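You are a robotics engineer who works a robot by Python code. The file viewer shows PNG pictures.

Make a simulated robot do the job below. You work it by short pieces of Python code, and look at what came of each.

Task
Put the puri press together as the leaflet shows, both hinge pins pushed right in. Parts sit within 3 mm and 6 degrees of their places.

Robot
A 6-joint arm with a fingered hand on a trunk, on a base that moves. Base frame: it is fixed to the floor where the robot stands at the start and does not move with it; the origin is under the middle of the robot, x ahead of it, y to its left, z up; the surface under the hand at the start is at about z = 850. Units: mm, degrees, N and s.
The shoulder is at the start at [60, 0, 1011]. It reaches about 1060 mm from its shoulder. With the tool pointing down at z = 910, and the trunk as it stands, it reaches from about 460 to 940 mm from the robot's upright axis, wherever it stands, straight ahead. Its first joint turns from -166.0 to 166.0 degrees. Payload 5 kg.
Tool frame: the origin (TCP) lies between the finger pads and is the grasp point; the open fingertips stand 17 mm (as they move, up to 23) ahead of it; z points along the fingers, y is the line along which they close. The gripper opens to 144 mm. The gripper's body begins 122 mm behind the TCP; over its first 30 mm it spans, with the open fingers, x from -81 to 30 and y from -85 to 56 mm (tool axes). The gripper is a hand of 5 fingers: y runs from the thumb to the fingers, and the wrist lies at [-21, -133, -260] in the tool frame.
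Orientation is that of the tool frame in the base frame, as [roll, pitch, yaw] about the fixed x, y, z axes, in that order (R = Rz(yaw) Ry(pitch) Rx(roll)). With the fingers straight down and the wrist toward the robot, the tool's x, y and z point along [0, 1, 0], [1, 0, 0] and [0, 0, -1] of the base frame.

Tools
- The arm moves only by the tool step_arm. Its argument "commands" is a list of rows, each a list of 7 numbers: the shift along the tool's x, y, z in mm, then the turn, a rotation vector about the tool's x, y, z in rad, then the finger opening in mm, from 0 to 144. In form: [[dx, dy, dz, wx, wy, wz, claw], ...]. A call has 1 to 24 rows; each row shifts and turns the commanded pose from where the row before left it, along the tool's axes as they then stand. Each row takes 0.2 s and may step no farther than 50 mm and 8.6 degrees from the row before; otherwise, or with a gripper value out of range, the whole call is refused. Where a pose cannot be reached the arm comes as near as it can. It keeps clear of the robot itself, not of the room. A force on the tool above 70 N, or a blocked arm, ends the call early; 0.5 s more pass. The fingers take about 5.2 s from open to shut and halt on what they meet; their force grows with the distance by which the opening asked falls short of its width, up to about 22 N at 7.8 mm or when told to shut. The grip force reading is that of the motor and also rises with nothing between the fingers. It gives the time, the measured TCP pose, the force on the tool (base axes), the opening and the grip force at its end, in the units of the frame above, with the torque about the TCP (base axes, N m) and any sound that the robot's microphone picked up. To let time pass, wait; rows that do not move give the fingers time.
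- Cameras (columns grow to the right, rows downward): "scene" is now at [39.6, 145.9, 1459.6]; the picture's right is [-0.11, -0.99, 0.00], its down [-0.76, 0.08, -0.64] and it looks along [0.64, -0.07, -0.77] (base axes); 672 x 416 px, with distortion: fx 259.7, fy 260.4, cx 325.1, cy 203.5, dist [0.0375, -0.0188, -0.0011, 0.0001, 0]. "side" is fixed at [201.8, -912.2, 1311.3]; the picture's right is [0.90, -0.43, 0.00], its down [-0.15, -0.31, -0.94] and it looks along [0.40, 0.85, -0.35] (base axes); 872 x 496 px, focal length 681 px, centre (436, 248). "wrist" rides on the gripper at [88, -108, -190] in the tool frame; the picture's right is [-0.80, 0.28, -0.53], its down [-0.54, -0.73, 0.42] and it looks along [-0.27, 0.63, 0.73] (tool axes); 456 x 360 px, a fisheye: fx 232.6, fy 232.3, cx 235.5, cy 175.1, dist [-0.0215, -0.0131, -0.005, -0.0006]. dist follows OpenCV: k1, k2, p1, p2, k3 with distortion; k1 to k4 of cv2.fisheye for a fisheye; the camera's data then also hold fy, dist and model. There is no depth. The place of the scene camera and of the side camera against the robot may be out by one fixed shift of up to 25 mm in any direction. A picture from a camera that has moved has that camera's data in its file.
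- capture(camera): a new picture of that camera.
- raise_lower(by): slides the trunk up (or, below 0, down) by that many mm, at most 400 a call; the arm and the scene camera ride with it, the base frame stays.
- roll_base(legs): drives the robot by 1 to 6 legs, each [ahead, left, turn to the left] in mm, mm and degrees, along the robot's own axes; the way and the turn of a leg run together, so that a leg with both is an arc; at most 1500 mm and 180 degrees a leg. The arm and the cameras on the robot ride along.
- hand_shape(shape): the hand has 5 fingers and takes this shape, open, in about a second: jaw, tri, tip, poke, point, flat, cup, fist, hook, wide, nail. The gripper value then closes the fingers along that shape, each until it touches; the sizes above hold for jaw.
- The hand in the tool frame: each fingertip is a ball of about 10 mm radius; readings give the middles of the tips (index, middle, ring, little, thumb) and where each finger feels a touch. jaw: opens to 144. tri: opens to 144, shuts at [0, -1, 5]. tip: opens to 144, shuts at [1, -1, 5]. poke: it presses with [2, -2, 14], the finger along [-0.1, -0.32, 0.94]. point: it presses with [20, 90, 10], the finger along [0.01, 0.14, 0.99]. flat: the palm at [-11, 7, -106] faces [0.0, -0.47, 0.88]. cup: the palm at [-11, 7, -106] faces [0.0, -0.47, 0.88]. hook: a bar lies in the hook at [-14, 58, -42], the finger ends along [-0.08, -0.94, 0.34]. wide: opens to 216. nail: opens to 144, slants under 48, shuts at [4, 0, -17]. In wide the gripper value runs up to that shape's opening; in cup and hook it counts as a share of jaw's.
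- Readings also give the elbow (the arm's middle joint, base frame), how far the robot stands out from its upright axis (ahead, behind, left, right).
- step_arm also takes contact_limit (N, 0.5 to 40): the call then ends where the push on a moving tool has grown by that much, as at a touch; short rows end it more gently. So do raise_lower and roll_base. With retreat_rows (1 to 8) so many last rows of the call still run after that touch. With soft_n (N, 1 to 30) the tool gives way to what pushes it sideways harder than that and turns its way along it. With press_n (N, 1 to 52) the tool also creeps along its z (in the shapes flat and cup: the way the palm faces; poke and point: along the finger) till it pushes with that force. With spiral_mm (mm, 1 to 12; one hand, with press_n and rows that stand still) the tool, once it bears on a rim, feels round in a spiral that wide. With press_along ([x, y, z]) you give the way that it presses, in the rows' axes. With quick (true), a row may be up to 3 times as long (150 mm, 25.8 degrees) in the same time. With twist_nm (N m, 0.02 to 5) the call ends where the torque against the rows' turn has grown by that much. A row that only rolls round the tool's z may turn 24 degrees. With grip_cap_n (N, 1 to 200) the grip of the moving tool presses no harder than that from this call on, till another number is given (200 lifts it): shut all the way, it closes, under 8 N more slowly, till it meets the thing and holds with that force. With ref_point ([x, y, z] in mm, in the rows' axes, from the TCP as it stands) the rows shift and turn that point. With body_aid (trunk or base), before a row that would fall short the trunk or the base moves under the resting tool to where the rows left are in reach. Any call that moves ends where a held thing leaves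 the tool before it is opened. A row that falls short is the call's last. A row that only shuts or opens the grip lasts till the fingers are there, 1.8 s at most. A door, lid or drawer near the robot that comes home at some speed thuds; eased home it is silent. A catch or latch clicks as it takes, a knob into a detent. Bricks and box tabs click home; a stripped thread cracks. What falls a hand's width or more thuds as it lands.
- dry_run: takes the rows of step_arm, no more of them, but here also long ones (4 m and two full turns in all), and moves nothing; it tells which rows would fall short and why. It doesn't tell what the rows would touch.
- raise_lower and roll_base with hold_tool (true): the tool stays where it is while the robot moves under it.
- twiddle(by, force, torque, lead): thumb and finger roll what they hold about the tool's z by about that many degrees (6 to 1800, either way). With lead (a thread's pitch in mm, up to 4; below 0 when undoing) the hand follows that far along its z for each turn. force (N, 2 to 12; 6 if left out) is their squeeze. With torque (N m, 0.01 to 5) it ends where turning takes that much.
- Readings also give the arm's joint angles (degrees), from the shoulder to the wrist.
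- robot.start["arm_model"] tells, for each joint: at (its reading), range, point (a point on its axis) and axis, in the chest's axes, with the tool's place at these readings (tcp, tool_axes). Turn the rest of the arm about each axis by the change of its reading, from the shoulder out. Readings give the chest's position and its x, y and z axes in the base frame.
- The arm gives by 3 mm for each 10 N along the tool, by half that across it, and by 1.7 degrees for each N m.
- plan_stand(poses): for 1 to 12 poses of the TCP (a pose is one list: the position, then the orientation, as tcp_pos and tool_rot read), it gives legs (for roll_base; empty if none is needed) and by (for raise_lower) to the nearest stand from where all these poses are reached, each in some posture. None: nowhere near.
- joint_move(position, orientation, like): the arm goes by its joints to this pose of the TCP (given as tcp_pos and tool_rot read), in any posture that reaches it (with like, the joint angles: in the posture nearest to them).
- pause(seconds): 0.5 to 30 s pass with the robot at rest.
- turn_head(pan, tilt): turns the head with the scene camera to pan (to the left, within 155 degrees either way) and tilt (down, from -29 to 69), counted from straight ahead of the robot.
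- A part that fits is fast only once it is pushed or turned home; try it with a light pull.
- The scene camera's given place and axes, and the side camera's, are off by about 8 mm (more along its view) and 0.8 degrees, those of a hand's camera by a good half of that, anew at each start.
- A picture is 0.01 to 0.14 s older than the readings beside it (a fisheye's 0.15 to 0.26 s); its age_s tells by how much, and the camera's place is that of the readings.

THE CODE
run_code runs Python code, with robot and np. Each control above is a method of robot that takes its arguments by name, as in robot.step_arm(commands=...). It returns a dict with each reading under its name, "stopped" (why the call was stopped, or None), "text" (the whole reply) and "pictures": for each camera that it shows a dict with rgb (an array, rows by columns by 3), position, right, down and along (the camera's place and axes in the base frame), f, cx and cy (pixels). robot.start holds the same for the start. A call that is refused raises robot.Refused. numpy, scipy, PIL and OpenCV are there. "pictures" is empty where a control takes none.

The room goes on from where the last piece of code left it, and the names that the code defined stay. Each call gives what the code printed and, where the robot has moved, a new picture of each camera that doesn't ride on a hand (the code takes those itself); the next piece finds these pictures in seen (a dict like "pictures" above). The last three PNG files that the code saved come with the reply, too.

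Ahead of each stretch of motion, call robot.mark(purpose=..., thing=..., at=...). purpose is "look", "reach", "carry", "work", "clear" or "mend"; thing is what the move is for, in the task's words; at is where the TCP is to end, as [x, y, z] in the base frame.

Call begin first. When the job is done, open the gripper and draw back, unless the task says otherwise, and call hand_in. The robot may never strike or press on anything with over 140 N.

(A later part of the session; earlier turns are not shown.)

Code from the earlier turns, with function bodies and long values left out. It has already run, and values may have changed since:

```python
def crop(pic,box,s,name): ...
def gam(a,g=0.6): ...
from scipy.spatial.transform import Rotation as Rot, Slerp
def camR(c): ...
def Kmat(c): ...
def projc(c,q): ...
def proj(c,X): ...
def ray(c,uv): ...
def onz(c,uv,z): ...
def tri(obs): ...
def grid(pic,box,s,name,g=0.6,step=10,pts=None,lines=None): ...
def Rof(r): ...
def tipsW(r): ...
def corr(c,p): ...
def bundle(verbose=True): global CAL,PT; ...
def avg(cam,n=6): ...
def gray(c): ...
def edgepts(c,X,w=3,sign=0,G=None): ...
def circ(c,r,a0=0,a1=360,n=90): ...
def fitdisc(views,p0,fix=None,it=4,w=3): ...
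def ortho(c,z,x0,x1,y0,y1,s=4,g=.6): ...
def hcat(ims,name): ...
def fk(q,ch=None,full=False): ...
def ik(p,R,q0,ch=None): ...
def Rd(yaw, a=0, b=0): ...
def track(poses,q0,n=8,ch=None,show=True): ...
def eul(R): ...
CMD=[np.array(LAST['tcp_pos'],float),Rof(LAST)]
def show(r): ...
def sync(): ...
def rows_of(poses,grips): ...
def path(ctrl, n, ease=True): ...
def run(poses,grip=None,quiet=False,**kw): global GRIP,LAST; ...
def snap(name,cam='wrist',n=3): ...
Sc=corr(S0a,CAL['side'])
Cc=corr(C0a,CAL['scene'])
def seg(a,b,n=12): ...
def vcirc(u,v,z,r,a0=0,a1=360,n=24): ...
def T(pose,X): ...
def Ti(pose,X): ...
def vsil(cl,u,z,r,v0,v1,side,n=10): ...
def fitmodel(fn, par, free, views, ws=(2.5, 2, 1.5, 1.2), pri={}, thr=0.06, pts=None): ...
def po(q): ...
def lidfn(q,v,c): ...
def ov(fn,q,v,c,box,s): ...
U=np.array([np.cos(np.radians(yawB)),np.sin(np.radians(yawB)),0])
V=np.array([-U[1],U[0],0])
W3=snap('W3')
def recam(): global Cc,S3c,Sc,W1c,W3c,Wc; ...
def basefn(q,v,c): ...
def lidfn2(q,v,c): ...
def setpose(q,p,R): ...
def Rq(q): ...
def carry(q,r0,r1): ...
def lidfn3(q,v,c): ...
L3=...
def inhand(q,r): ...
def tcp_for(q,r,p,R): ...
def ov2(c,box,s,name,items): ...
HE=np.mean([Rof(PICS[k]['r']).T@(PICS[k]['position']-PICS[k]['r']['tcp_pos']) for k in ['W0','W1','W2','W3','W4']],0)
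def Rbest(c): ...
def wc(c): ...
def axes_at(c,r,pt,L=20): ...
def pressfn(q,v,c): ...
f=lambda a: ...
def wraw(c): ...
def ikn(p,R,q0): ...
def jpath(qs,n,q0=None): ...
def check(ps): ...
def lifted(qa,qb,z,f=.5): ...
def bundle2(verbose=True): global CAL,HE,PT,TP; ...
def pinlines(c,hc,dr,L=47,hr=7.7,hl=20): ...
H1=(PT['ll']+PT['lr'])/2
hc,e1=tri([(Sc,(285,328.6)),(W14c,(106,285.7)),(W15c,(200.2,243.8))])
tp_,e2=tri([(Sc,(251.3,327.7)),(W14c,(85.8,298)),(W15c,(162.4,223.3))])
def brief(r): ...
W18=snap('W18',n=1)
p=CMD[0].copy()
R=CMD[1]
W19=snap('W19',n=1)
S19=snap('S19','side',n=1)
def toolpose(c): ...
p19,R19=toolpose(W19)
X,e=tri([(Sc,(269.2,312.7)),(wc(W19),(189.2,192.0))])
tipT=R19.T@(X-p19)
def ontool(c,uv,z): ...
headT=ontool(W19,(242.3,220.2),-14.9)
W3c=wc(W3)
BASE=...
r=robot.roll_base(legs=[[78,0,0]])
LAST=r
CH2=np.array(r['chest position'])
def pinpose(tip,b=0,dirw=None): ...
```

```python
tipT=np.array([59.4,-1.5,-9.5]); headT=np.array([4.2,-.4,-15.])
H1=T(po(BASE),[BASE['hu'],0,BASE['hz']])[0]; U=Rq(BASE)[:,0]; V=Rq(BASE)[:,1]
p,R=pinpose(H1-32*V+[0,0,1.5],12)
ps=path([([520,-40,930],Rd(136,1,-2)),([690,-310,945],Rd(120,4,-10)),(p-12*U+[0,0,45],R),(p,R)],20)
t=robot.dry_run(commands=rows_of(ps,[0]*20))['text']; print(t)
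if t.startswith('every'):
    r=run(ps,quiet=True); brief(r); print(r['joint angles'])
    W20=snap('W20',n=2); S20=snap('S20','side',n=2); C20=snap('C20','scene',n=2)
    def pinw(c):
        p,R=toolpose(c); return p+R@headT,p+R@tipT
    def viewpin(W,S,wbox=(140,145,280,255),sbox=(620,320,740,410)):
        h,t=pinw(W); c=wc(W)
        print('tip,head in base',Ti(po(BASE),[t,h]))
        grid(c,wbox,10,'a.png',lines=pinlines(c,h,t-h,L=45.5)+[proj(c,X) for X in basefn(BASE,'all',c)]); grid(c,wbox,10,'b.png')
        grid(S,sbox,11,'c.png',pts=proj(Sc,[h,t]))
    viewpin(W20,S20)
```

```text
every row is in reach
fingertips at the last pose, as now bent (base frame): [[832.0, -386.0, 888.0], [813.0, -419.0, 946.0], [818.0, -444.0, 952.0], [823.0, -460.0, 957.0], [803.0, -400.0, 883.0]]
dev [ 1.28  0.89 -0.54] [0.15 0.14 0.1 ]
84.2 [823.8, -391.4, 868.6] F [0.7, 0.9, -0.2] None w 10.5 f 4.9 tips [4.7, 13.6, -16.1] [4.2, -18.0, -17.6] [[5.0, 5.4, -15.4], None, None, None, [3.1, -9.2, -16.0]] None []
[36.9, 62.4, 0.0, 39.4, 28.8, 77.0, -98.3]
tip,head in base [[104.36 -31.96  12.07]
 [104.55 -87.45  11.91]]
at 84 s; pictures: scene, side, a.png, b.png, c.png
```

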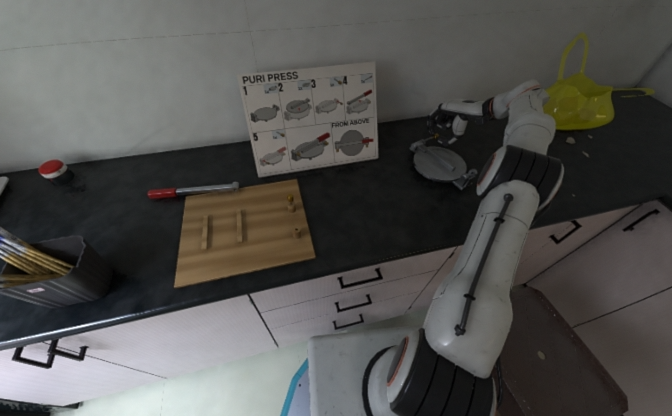

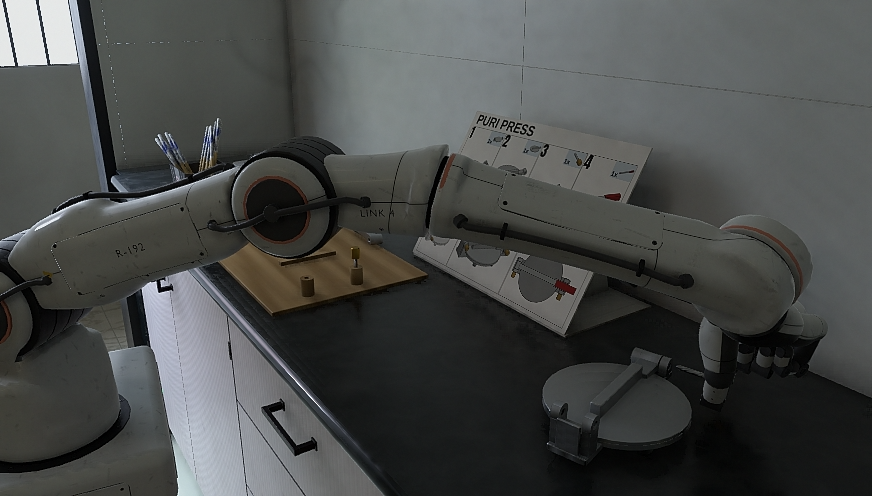

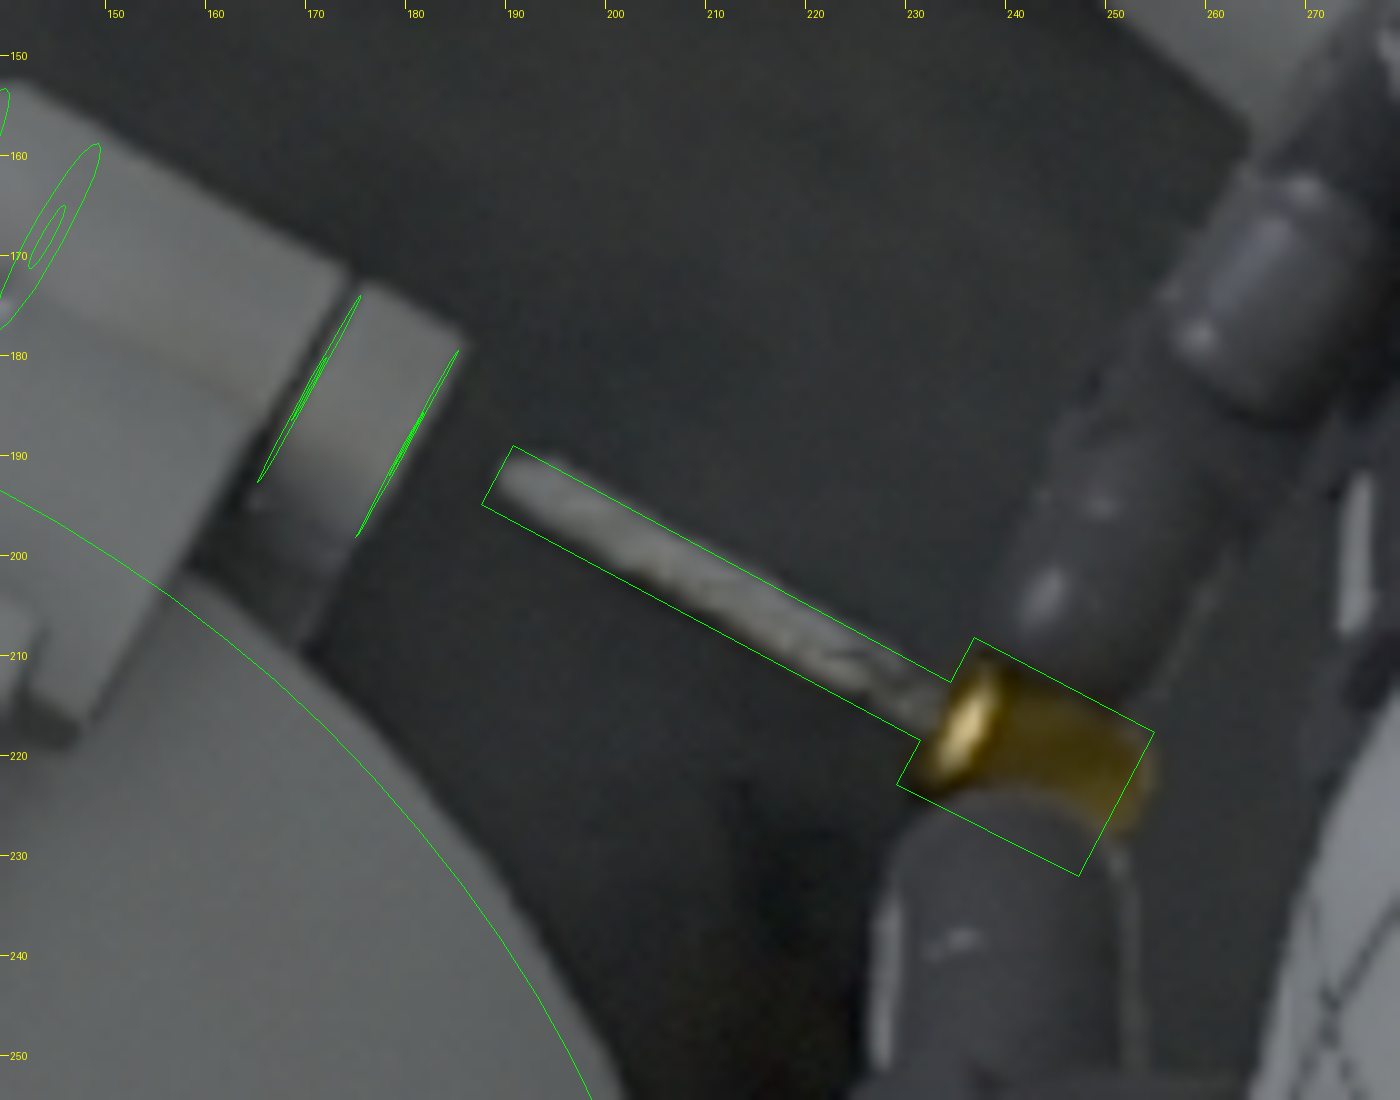

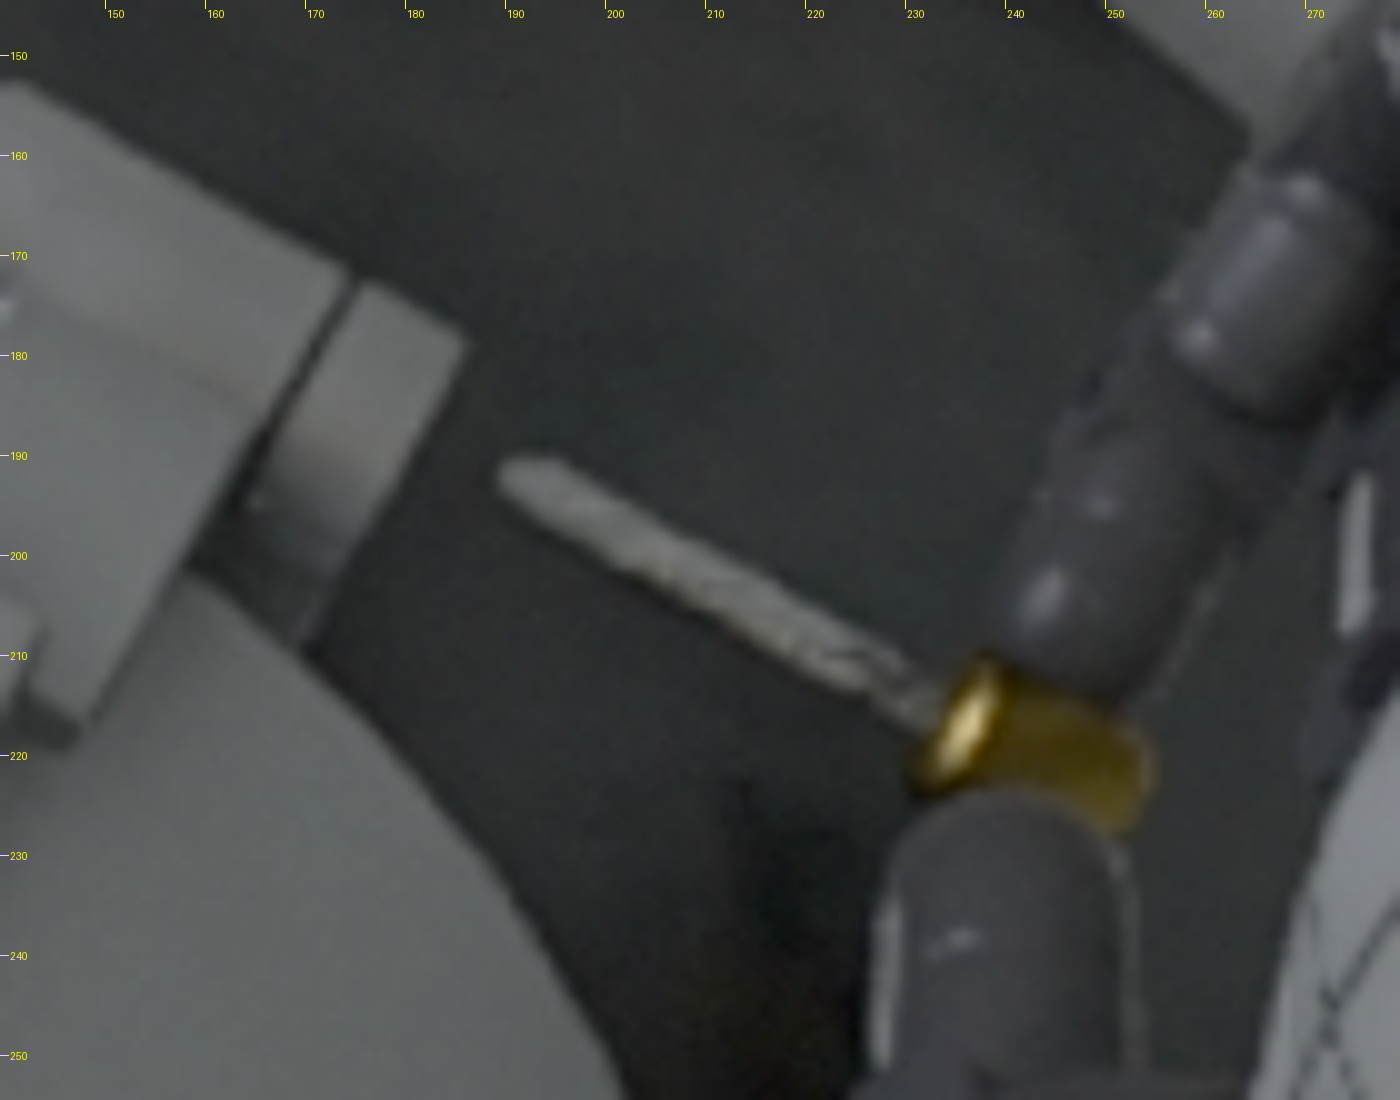

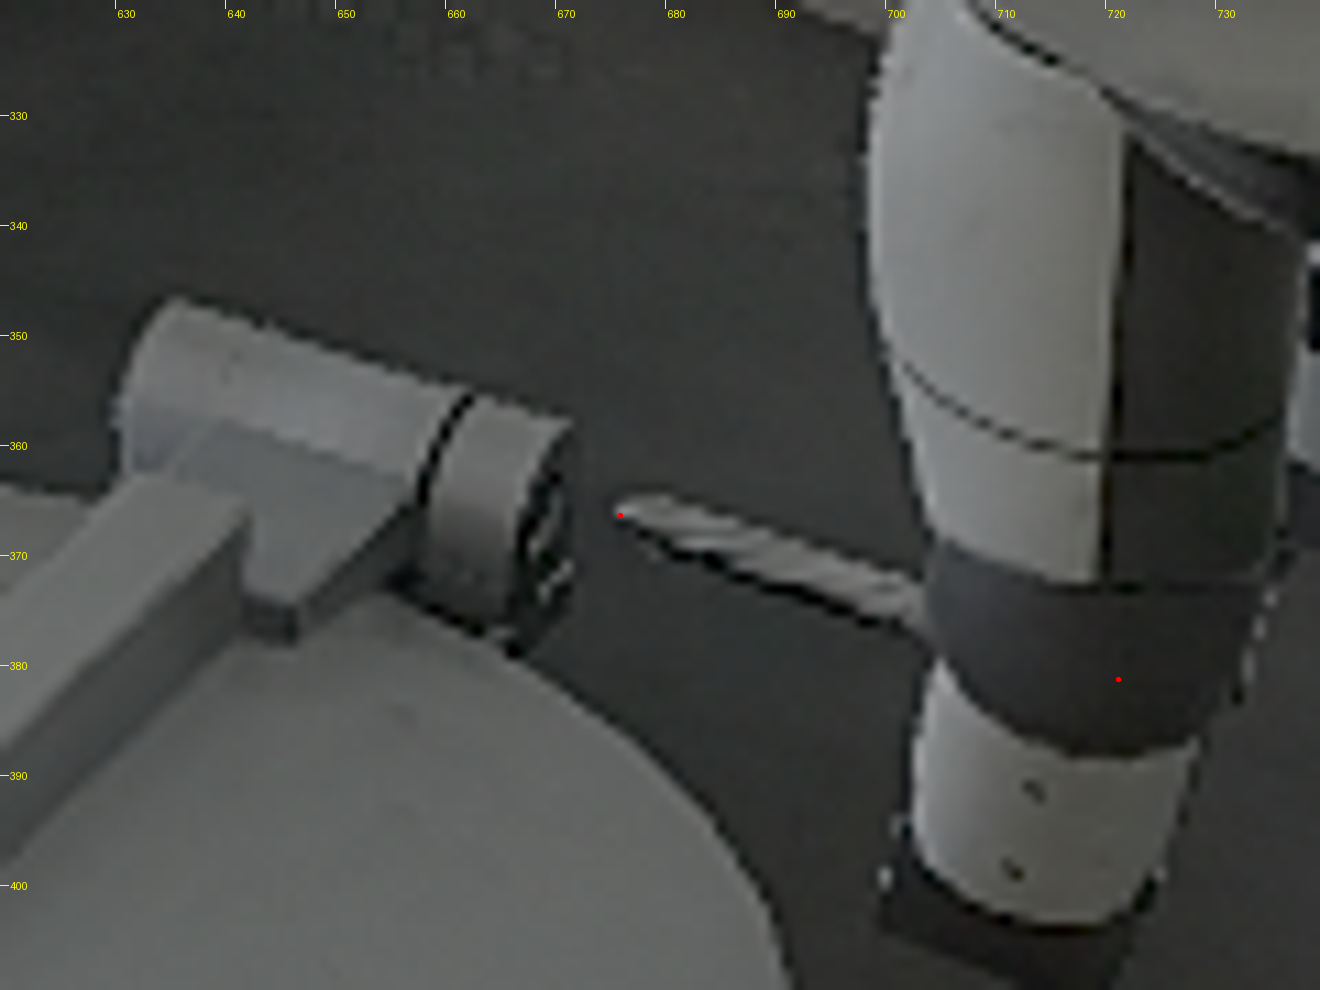

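```python
robot.mark(purpose='work',thing='first hinge pin, pushed into the lid hinge',at=list(CMD[0]+52*V))
p=CMD[0]-.3*U+[0,0,-1.4]; R=CMD[1]
r=run([(p+d*V,R) for d in np.arange(2,25,2.)],contact_limit=2.5,quiet=True); brief(r)
W21=snap('W21',n=2); S21=snap('S21','side',n=2); viewpin(W21,S21)
```

```text
dev [ 3.48 -5.89  0.06] [0.24 0.18 0.1 ]
86.9 [815.5, -376.6, 867.8] F [0.3, -0.4, 0.0] None w 10.4 f 5.1 tips [4.7, 13.6, -16.1] [2.8, -19.1, -18.4] [[3.6, 5.1, -15.8], None, None, None, [2.4, -9.8, -14.5]] stopped in row 11: the force on the tool changed by as much as was asked; the commanded pose now lies on the row's line, as far along as the tool got []
tip,head in base [[104.5  -15.18  10.73]
 [104.73 -70.66  10.47]]
at 87 s; pictures: scene, side, a.png, b.png, c.png
```

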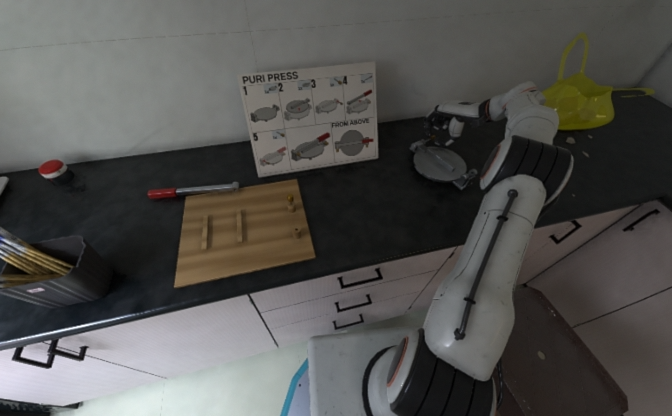

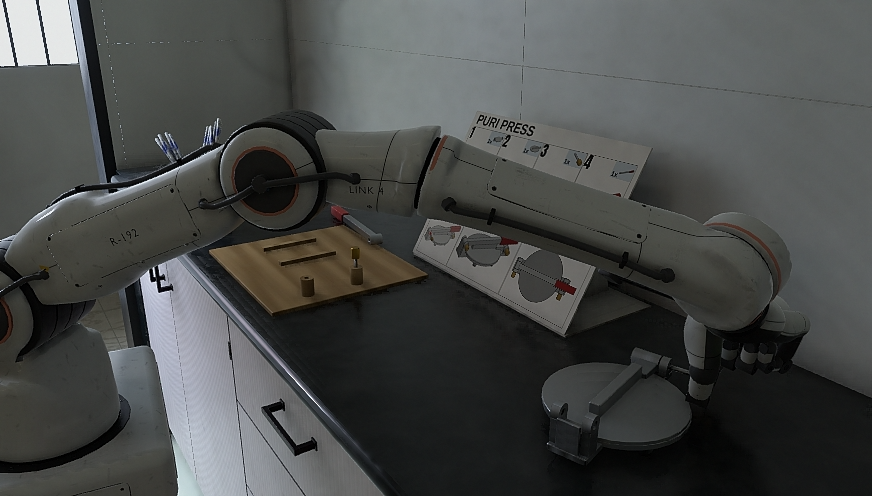

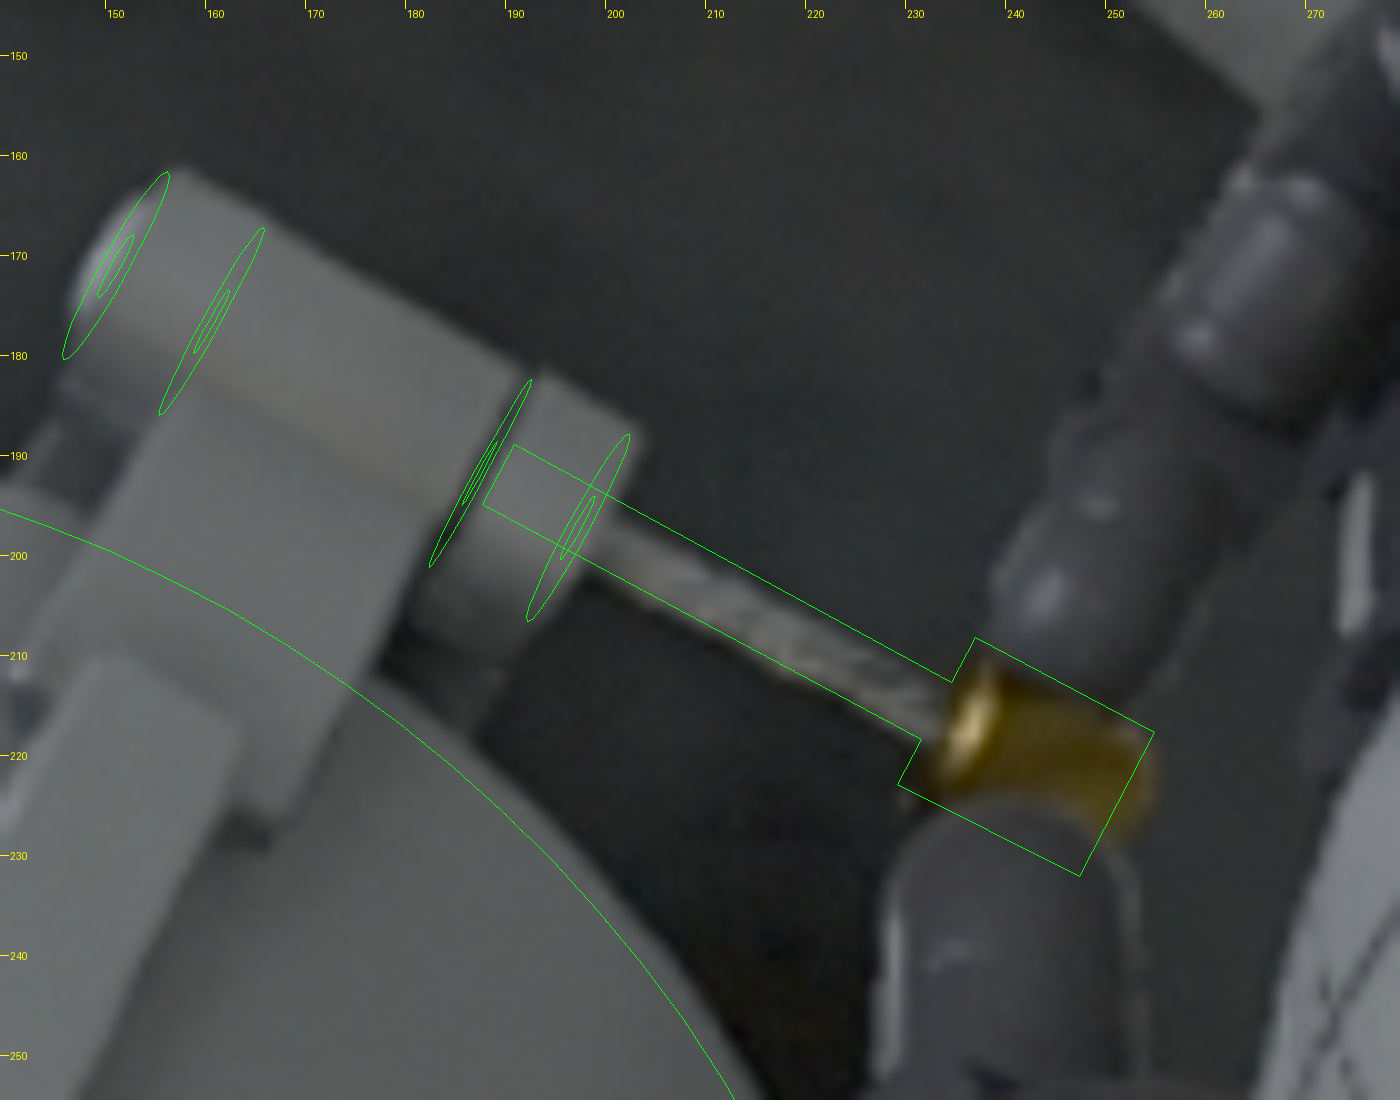

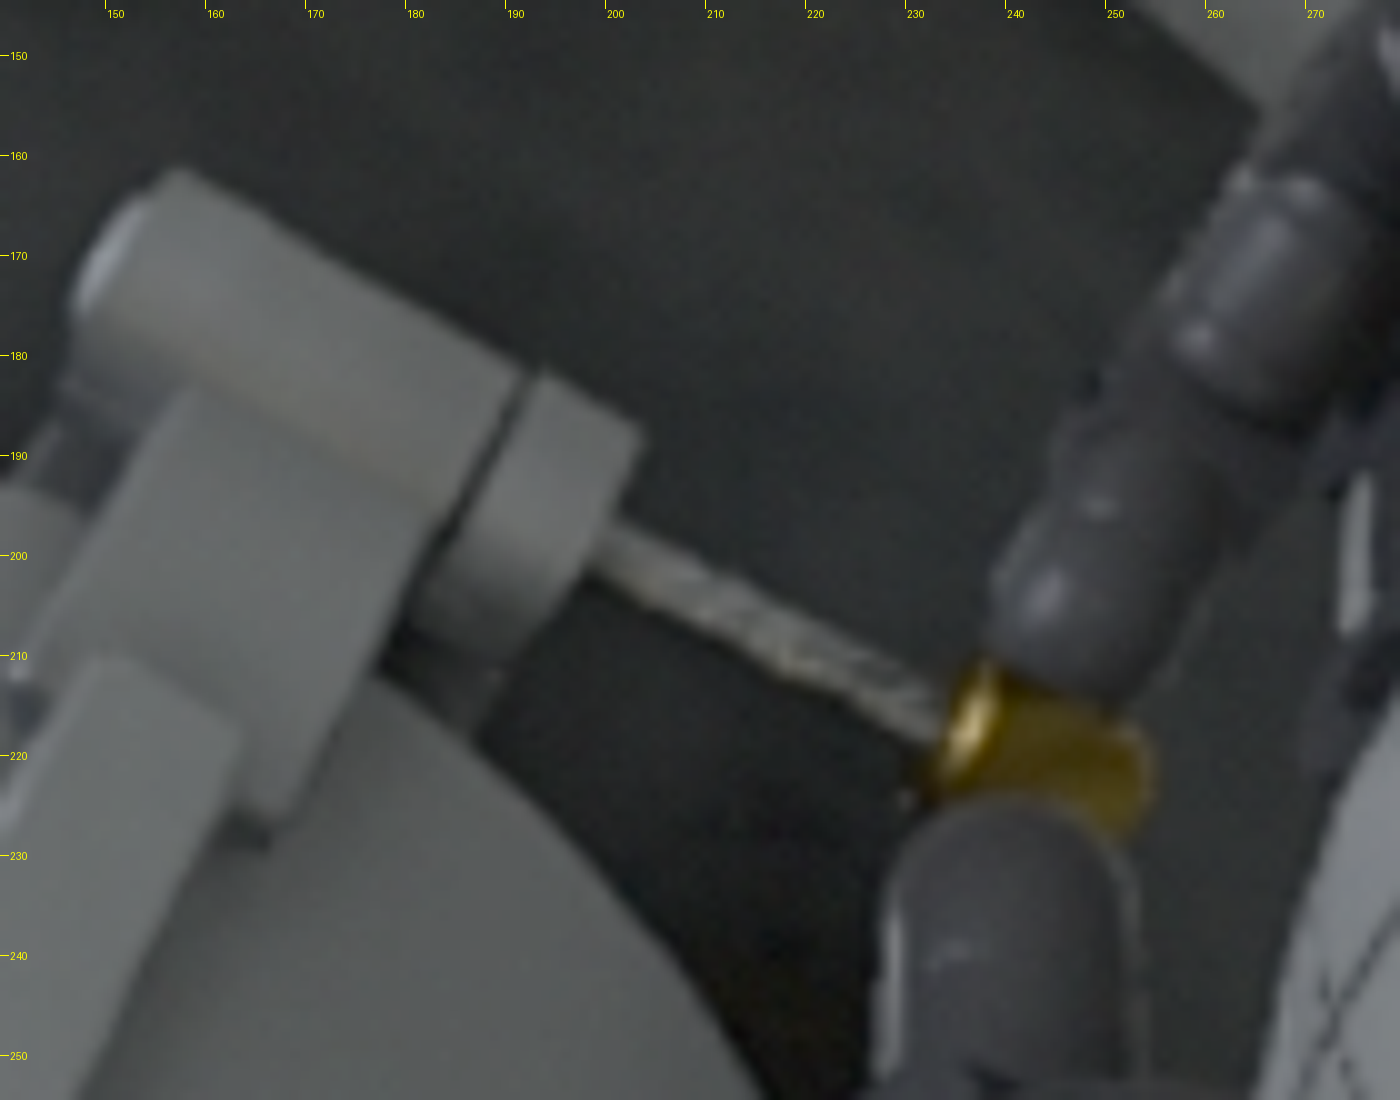

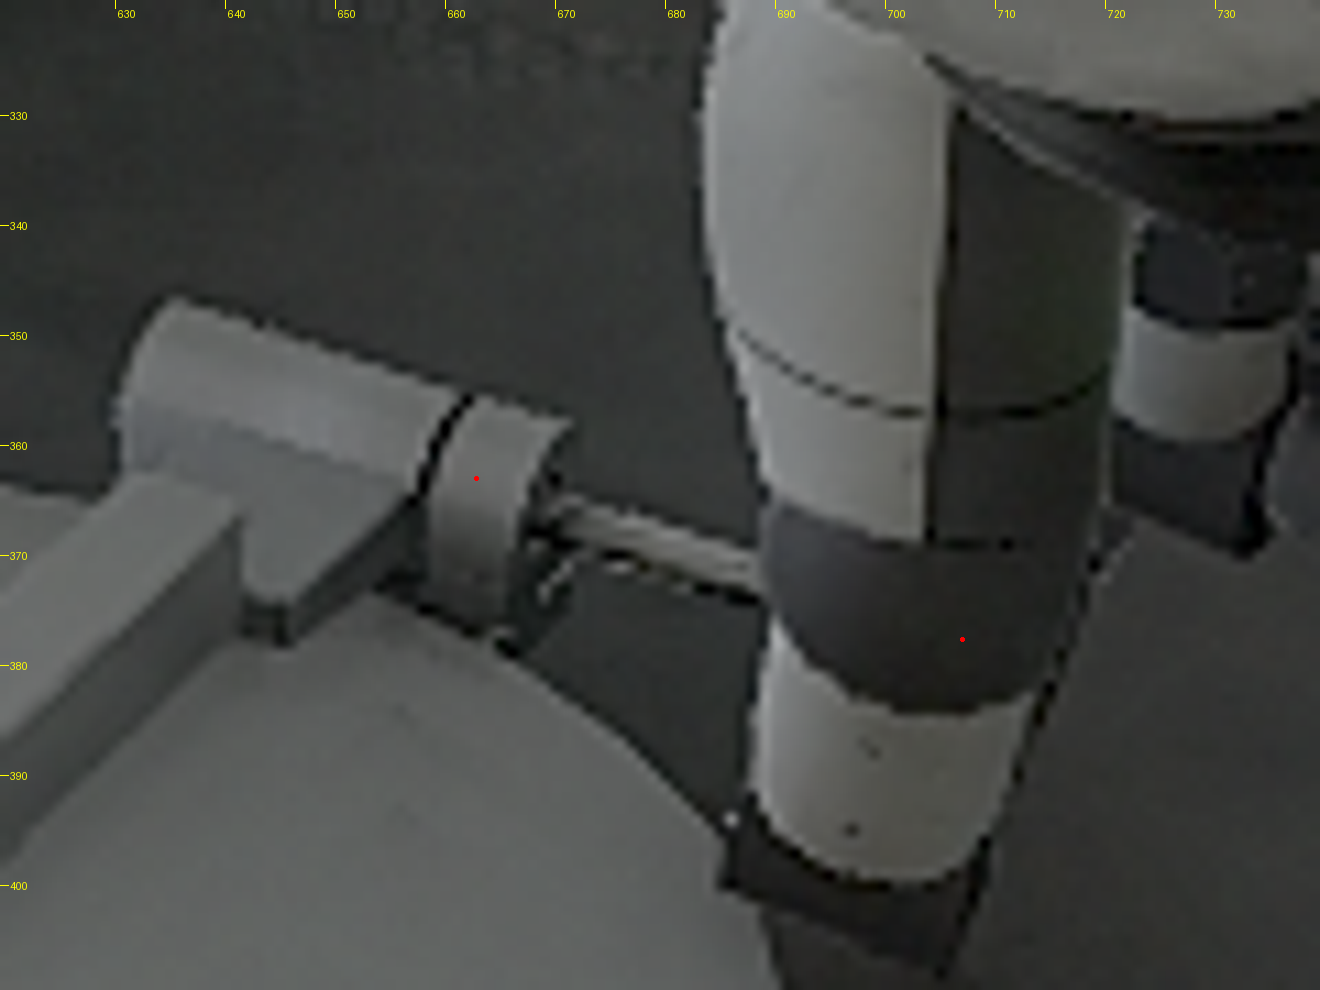

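```python
def diff(a,b,box,s,name):
    d=np.clip(128+4*(a['rgb']-b['rgb']),0,255); grid({'rgb':d},box,s,name,g=1)
diff(S21,S20,(525,335,730,470),6,'a.png')
c=wc(W21)
X,e=tri([(c,(227,263.5)),(Sc,(686.5,391))]); print('thumb joint',Ti(po(BASE),X),e)
grid(W21,(60,150,300,360),5,'b.png',lines=[proj(c,X) for X in lidfn3(setpose(L3,T(po(BASE),[0,0,3.8])[0],Rq(BASE)),'all',c)])
for v,b in [(-15,6),(-15,3),(-10,2),(0,0),(10,-2),(20,-3)]: print(v,b,ik(*pinpose(H1+v*V,b),LAST['joint angles'],CH2))
```

```text
thumb joint [[ 53.13 -64.03  13.87]] [array([-0.37,  0.15]), array([ 0.24, -0.13])]
-15 6 (array([ 34.79,  60.63,   0.  ,  40.49,  21.78,  77.07, -93.03]), np.float64(1.5286288864163705e-13), np.float64(0.7288197268139756))
-15 3 (array([ 33.99,  62.62,   0.  ,  35.81,  16.7 ,  79.99, -90.02]), np.float64(4.993508232535964e-13), np.float64(0.62128730241805))
-10 2 (array([ 33.52,  61.73,   0.  ,  37.06,  15.8 ,  79.67, -89.3 ]), np.float64(2.8435393894147707e-13), np.float64(0.6488399006549359))
0 0 (array([ 32.56,  60.13,   0.  ,  39.26,  13.93,  79.19, -87.79]), np.float64(1.8017464326360233e-13), np.float64(0.6959692806106178))
10 -2 (array([ 31.58,  58.73,   0.  ,  41.14,  11.95,  78.91, -86.2 ]), np.float64(1.88732600887436e-13), np.float64(0.7347421714256612))
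20 -3 (array([ 30.87,  56.81,   0.  ,  44.25,  11.56,  77.65, -85.36]), np.float64(8.61878273651713e-13), np.float64(0.7993220477789343))
at 87 s; pictures: a.png, b.png
```

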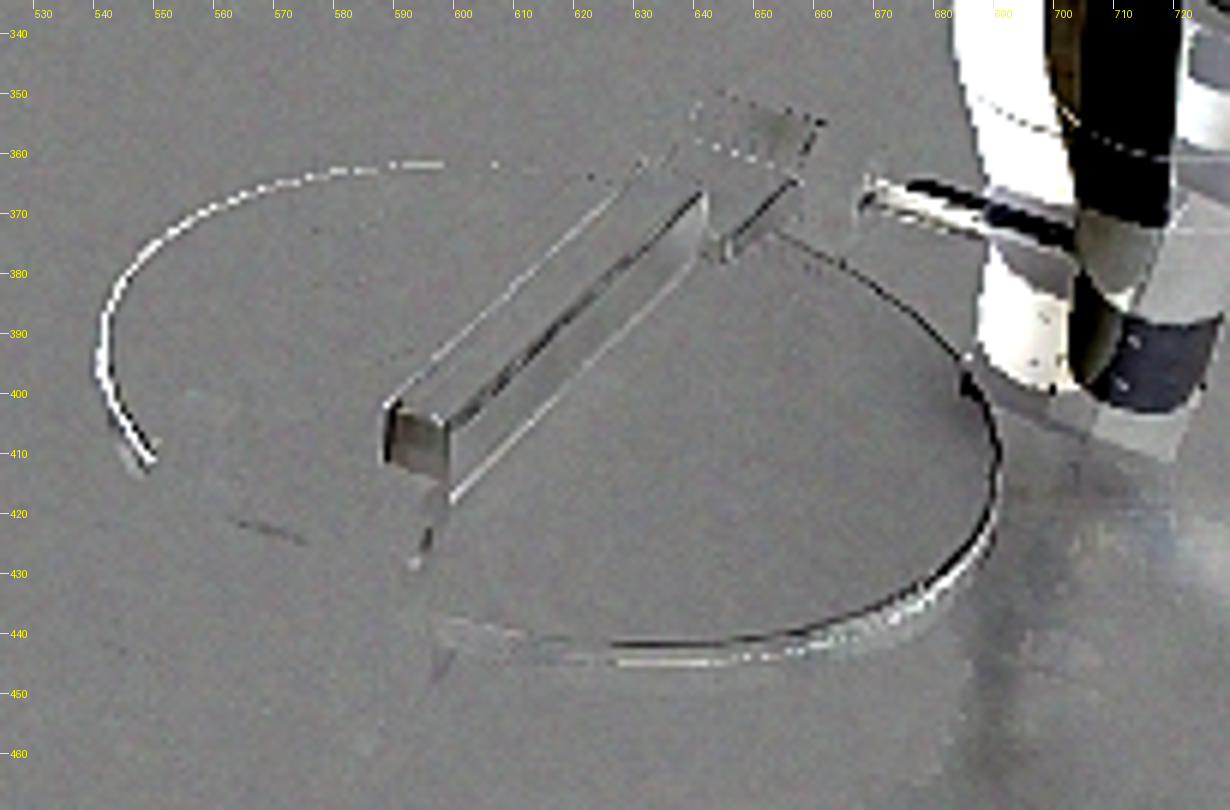

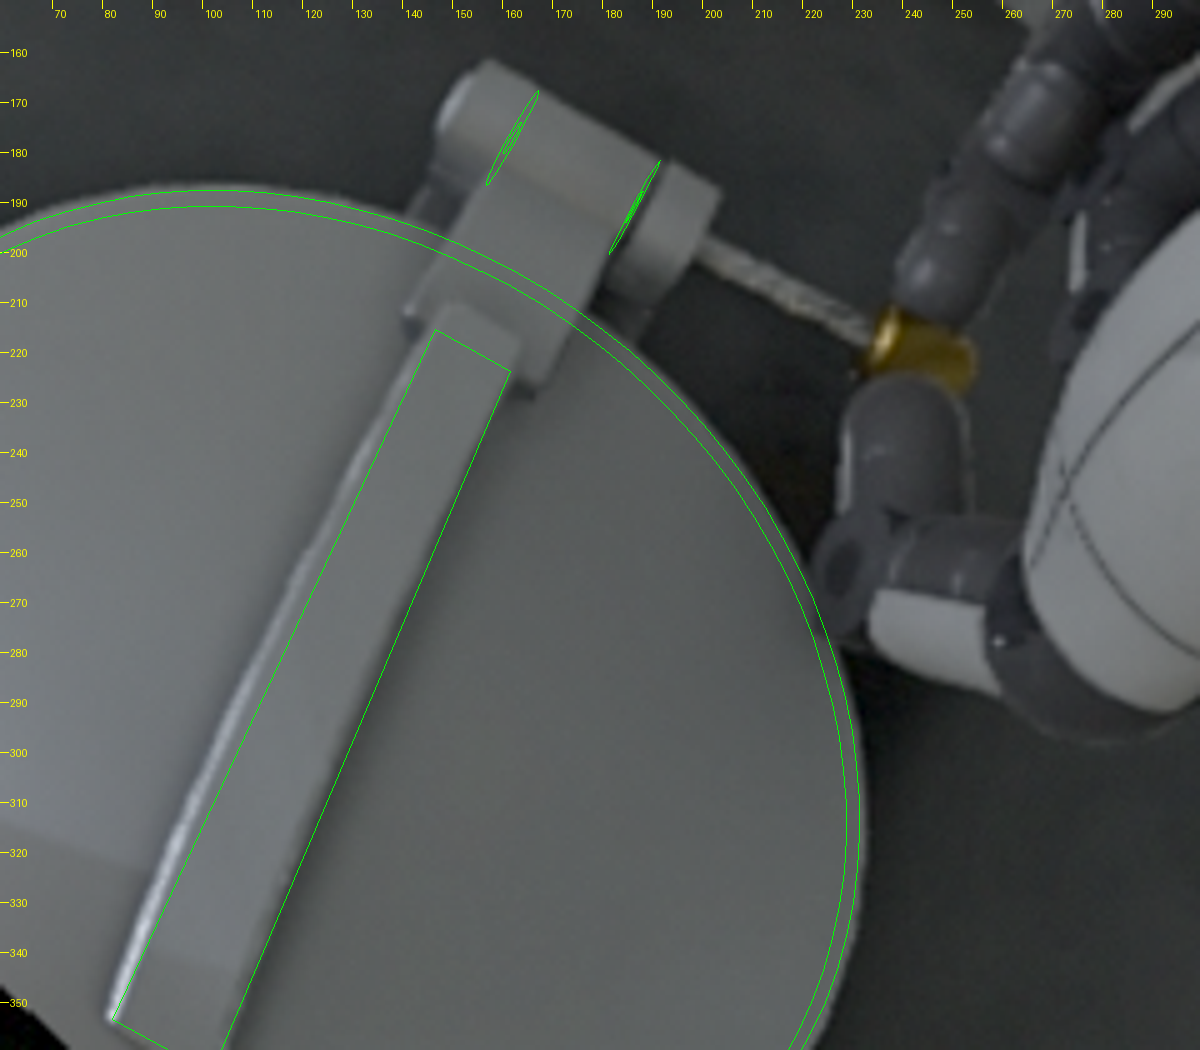

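```python
def about(p,R,pt,axis,deg):
    D=Rot.from_rotvec(np.radians(deg)*np.array(axis)).as_matrix(); return pt+D@(p-pt),D@R
p0,R0=CMD[0].copy(),CMD[1].copy(); ax=p0+R0@tipT
sgn=1 if (about(p0,R0,ax,V,10)[1][2,1]<R0[2,1]) else -1
steps=[(0,2),(0,5),(0,8),(.5,10),(2,11),(4,11.5),(6,12),(8,12.3),(10,12.6),(13,13),(16,13.4),(19,13.8),(22,14.2),(25,14.6),(27,15),(29,15.3),(31,15.6),(33,16)]
ps=[]
for i,(d,a) in enumerate(steps):
    p,R=about(p0,R0,ax,V,sgn*a); ps.append((p+d*V+min(1,(i+1)/3)*(-.8*U+[0,0,-.3]),R))
r=run(ps,contact_limit=3,quiet=True); brief(r)
W22=snap('W22',n=2); S22=snap('S22','side',n=2); viewpin(W22,S22)
```

```text
dev [1.32 1.24 0.9 ] [-0.06 -0.12 -0.22]
90.9 [798.1, -347.7, 868.0] F [-0.2, -0.3, -0.3] None w 10.4 f 5.1 tips [4.7, 13.6, -16.1] [2.9, -17.4, -18.7] [[3.4, 5.7, -15.0], None, None, None, [2.6, -9.2, -15.2]] None []
tip,head in base [[103.23  18.46  10.71]
 [103.09 -37.02  10.41]]
at 91 s; pictures: scene, side, a.png, b.png, c.png
```

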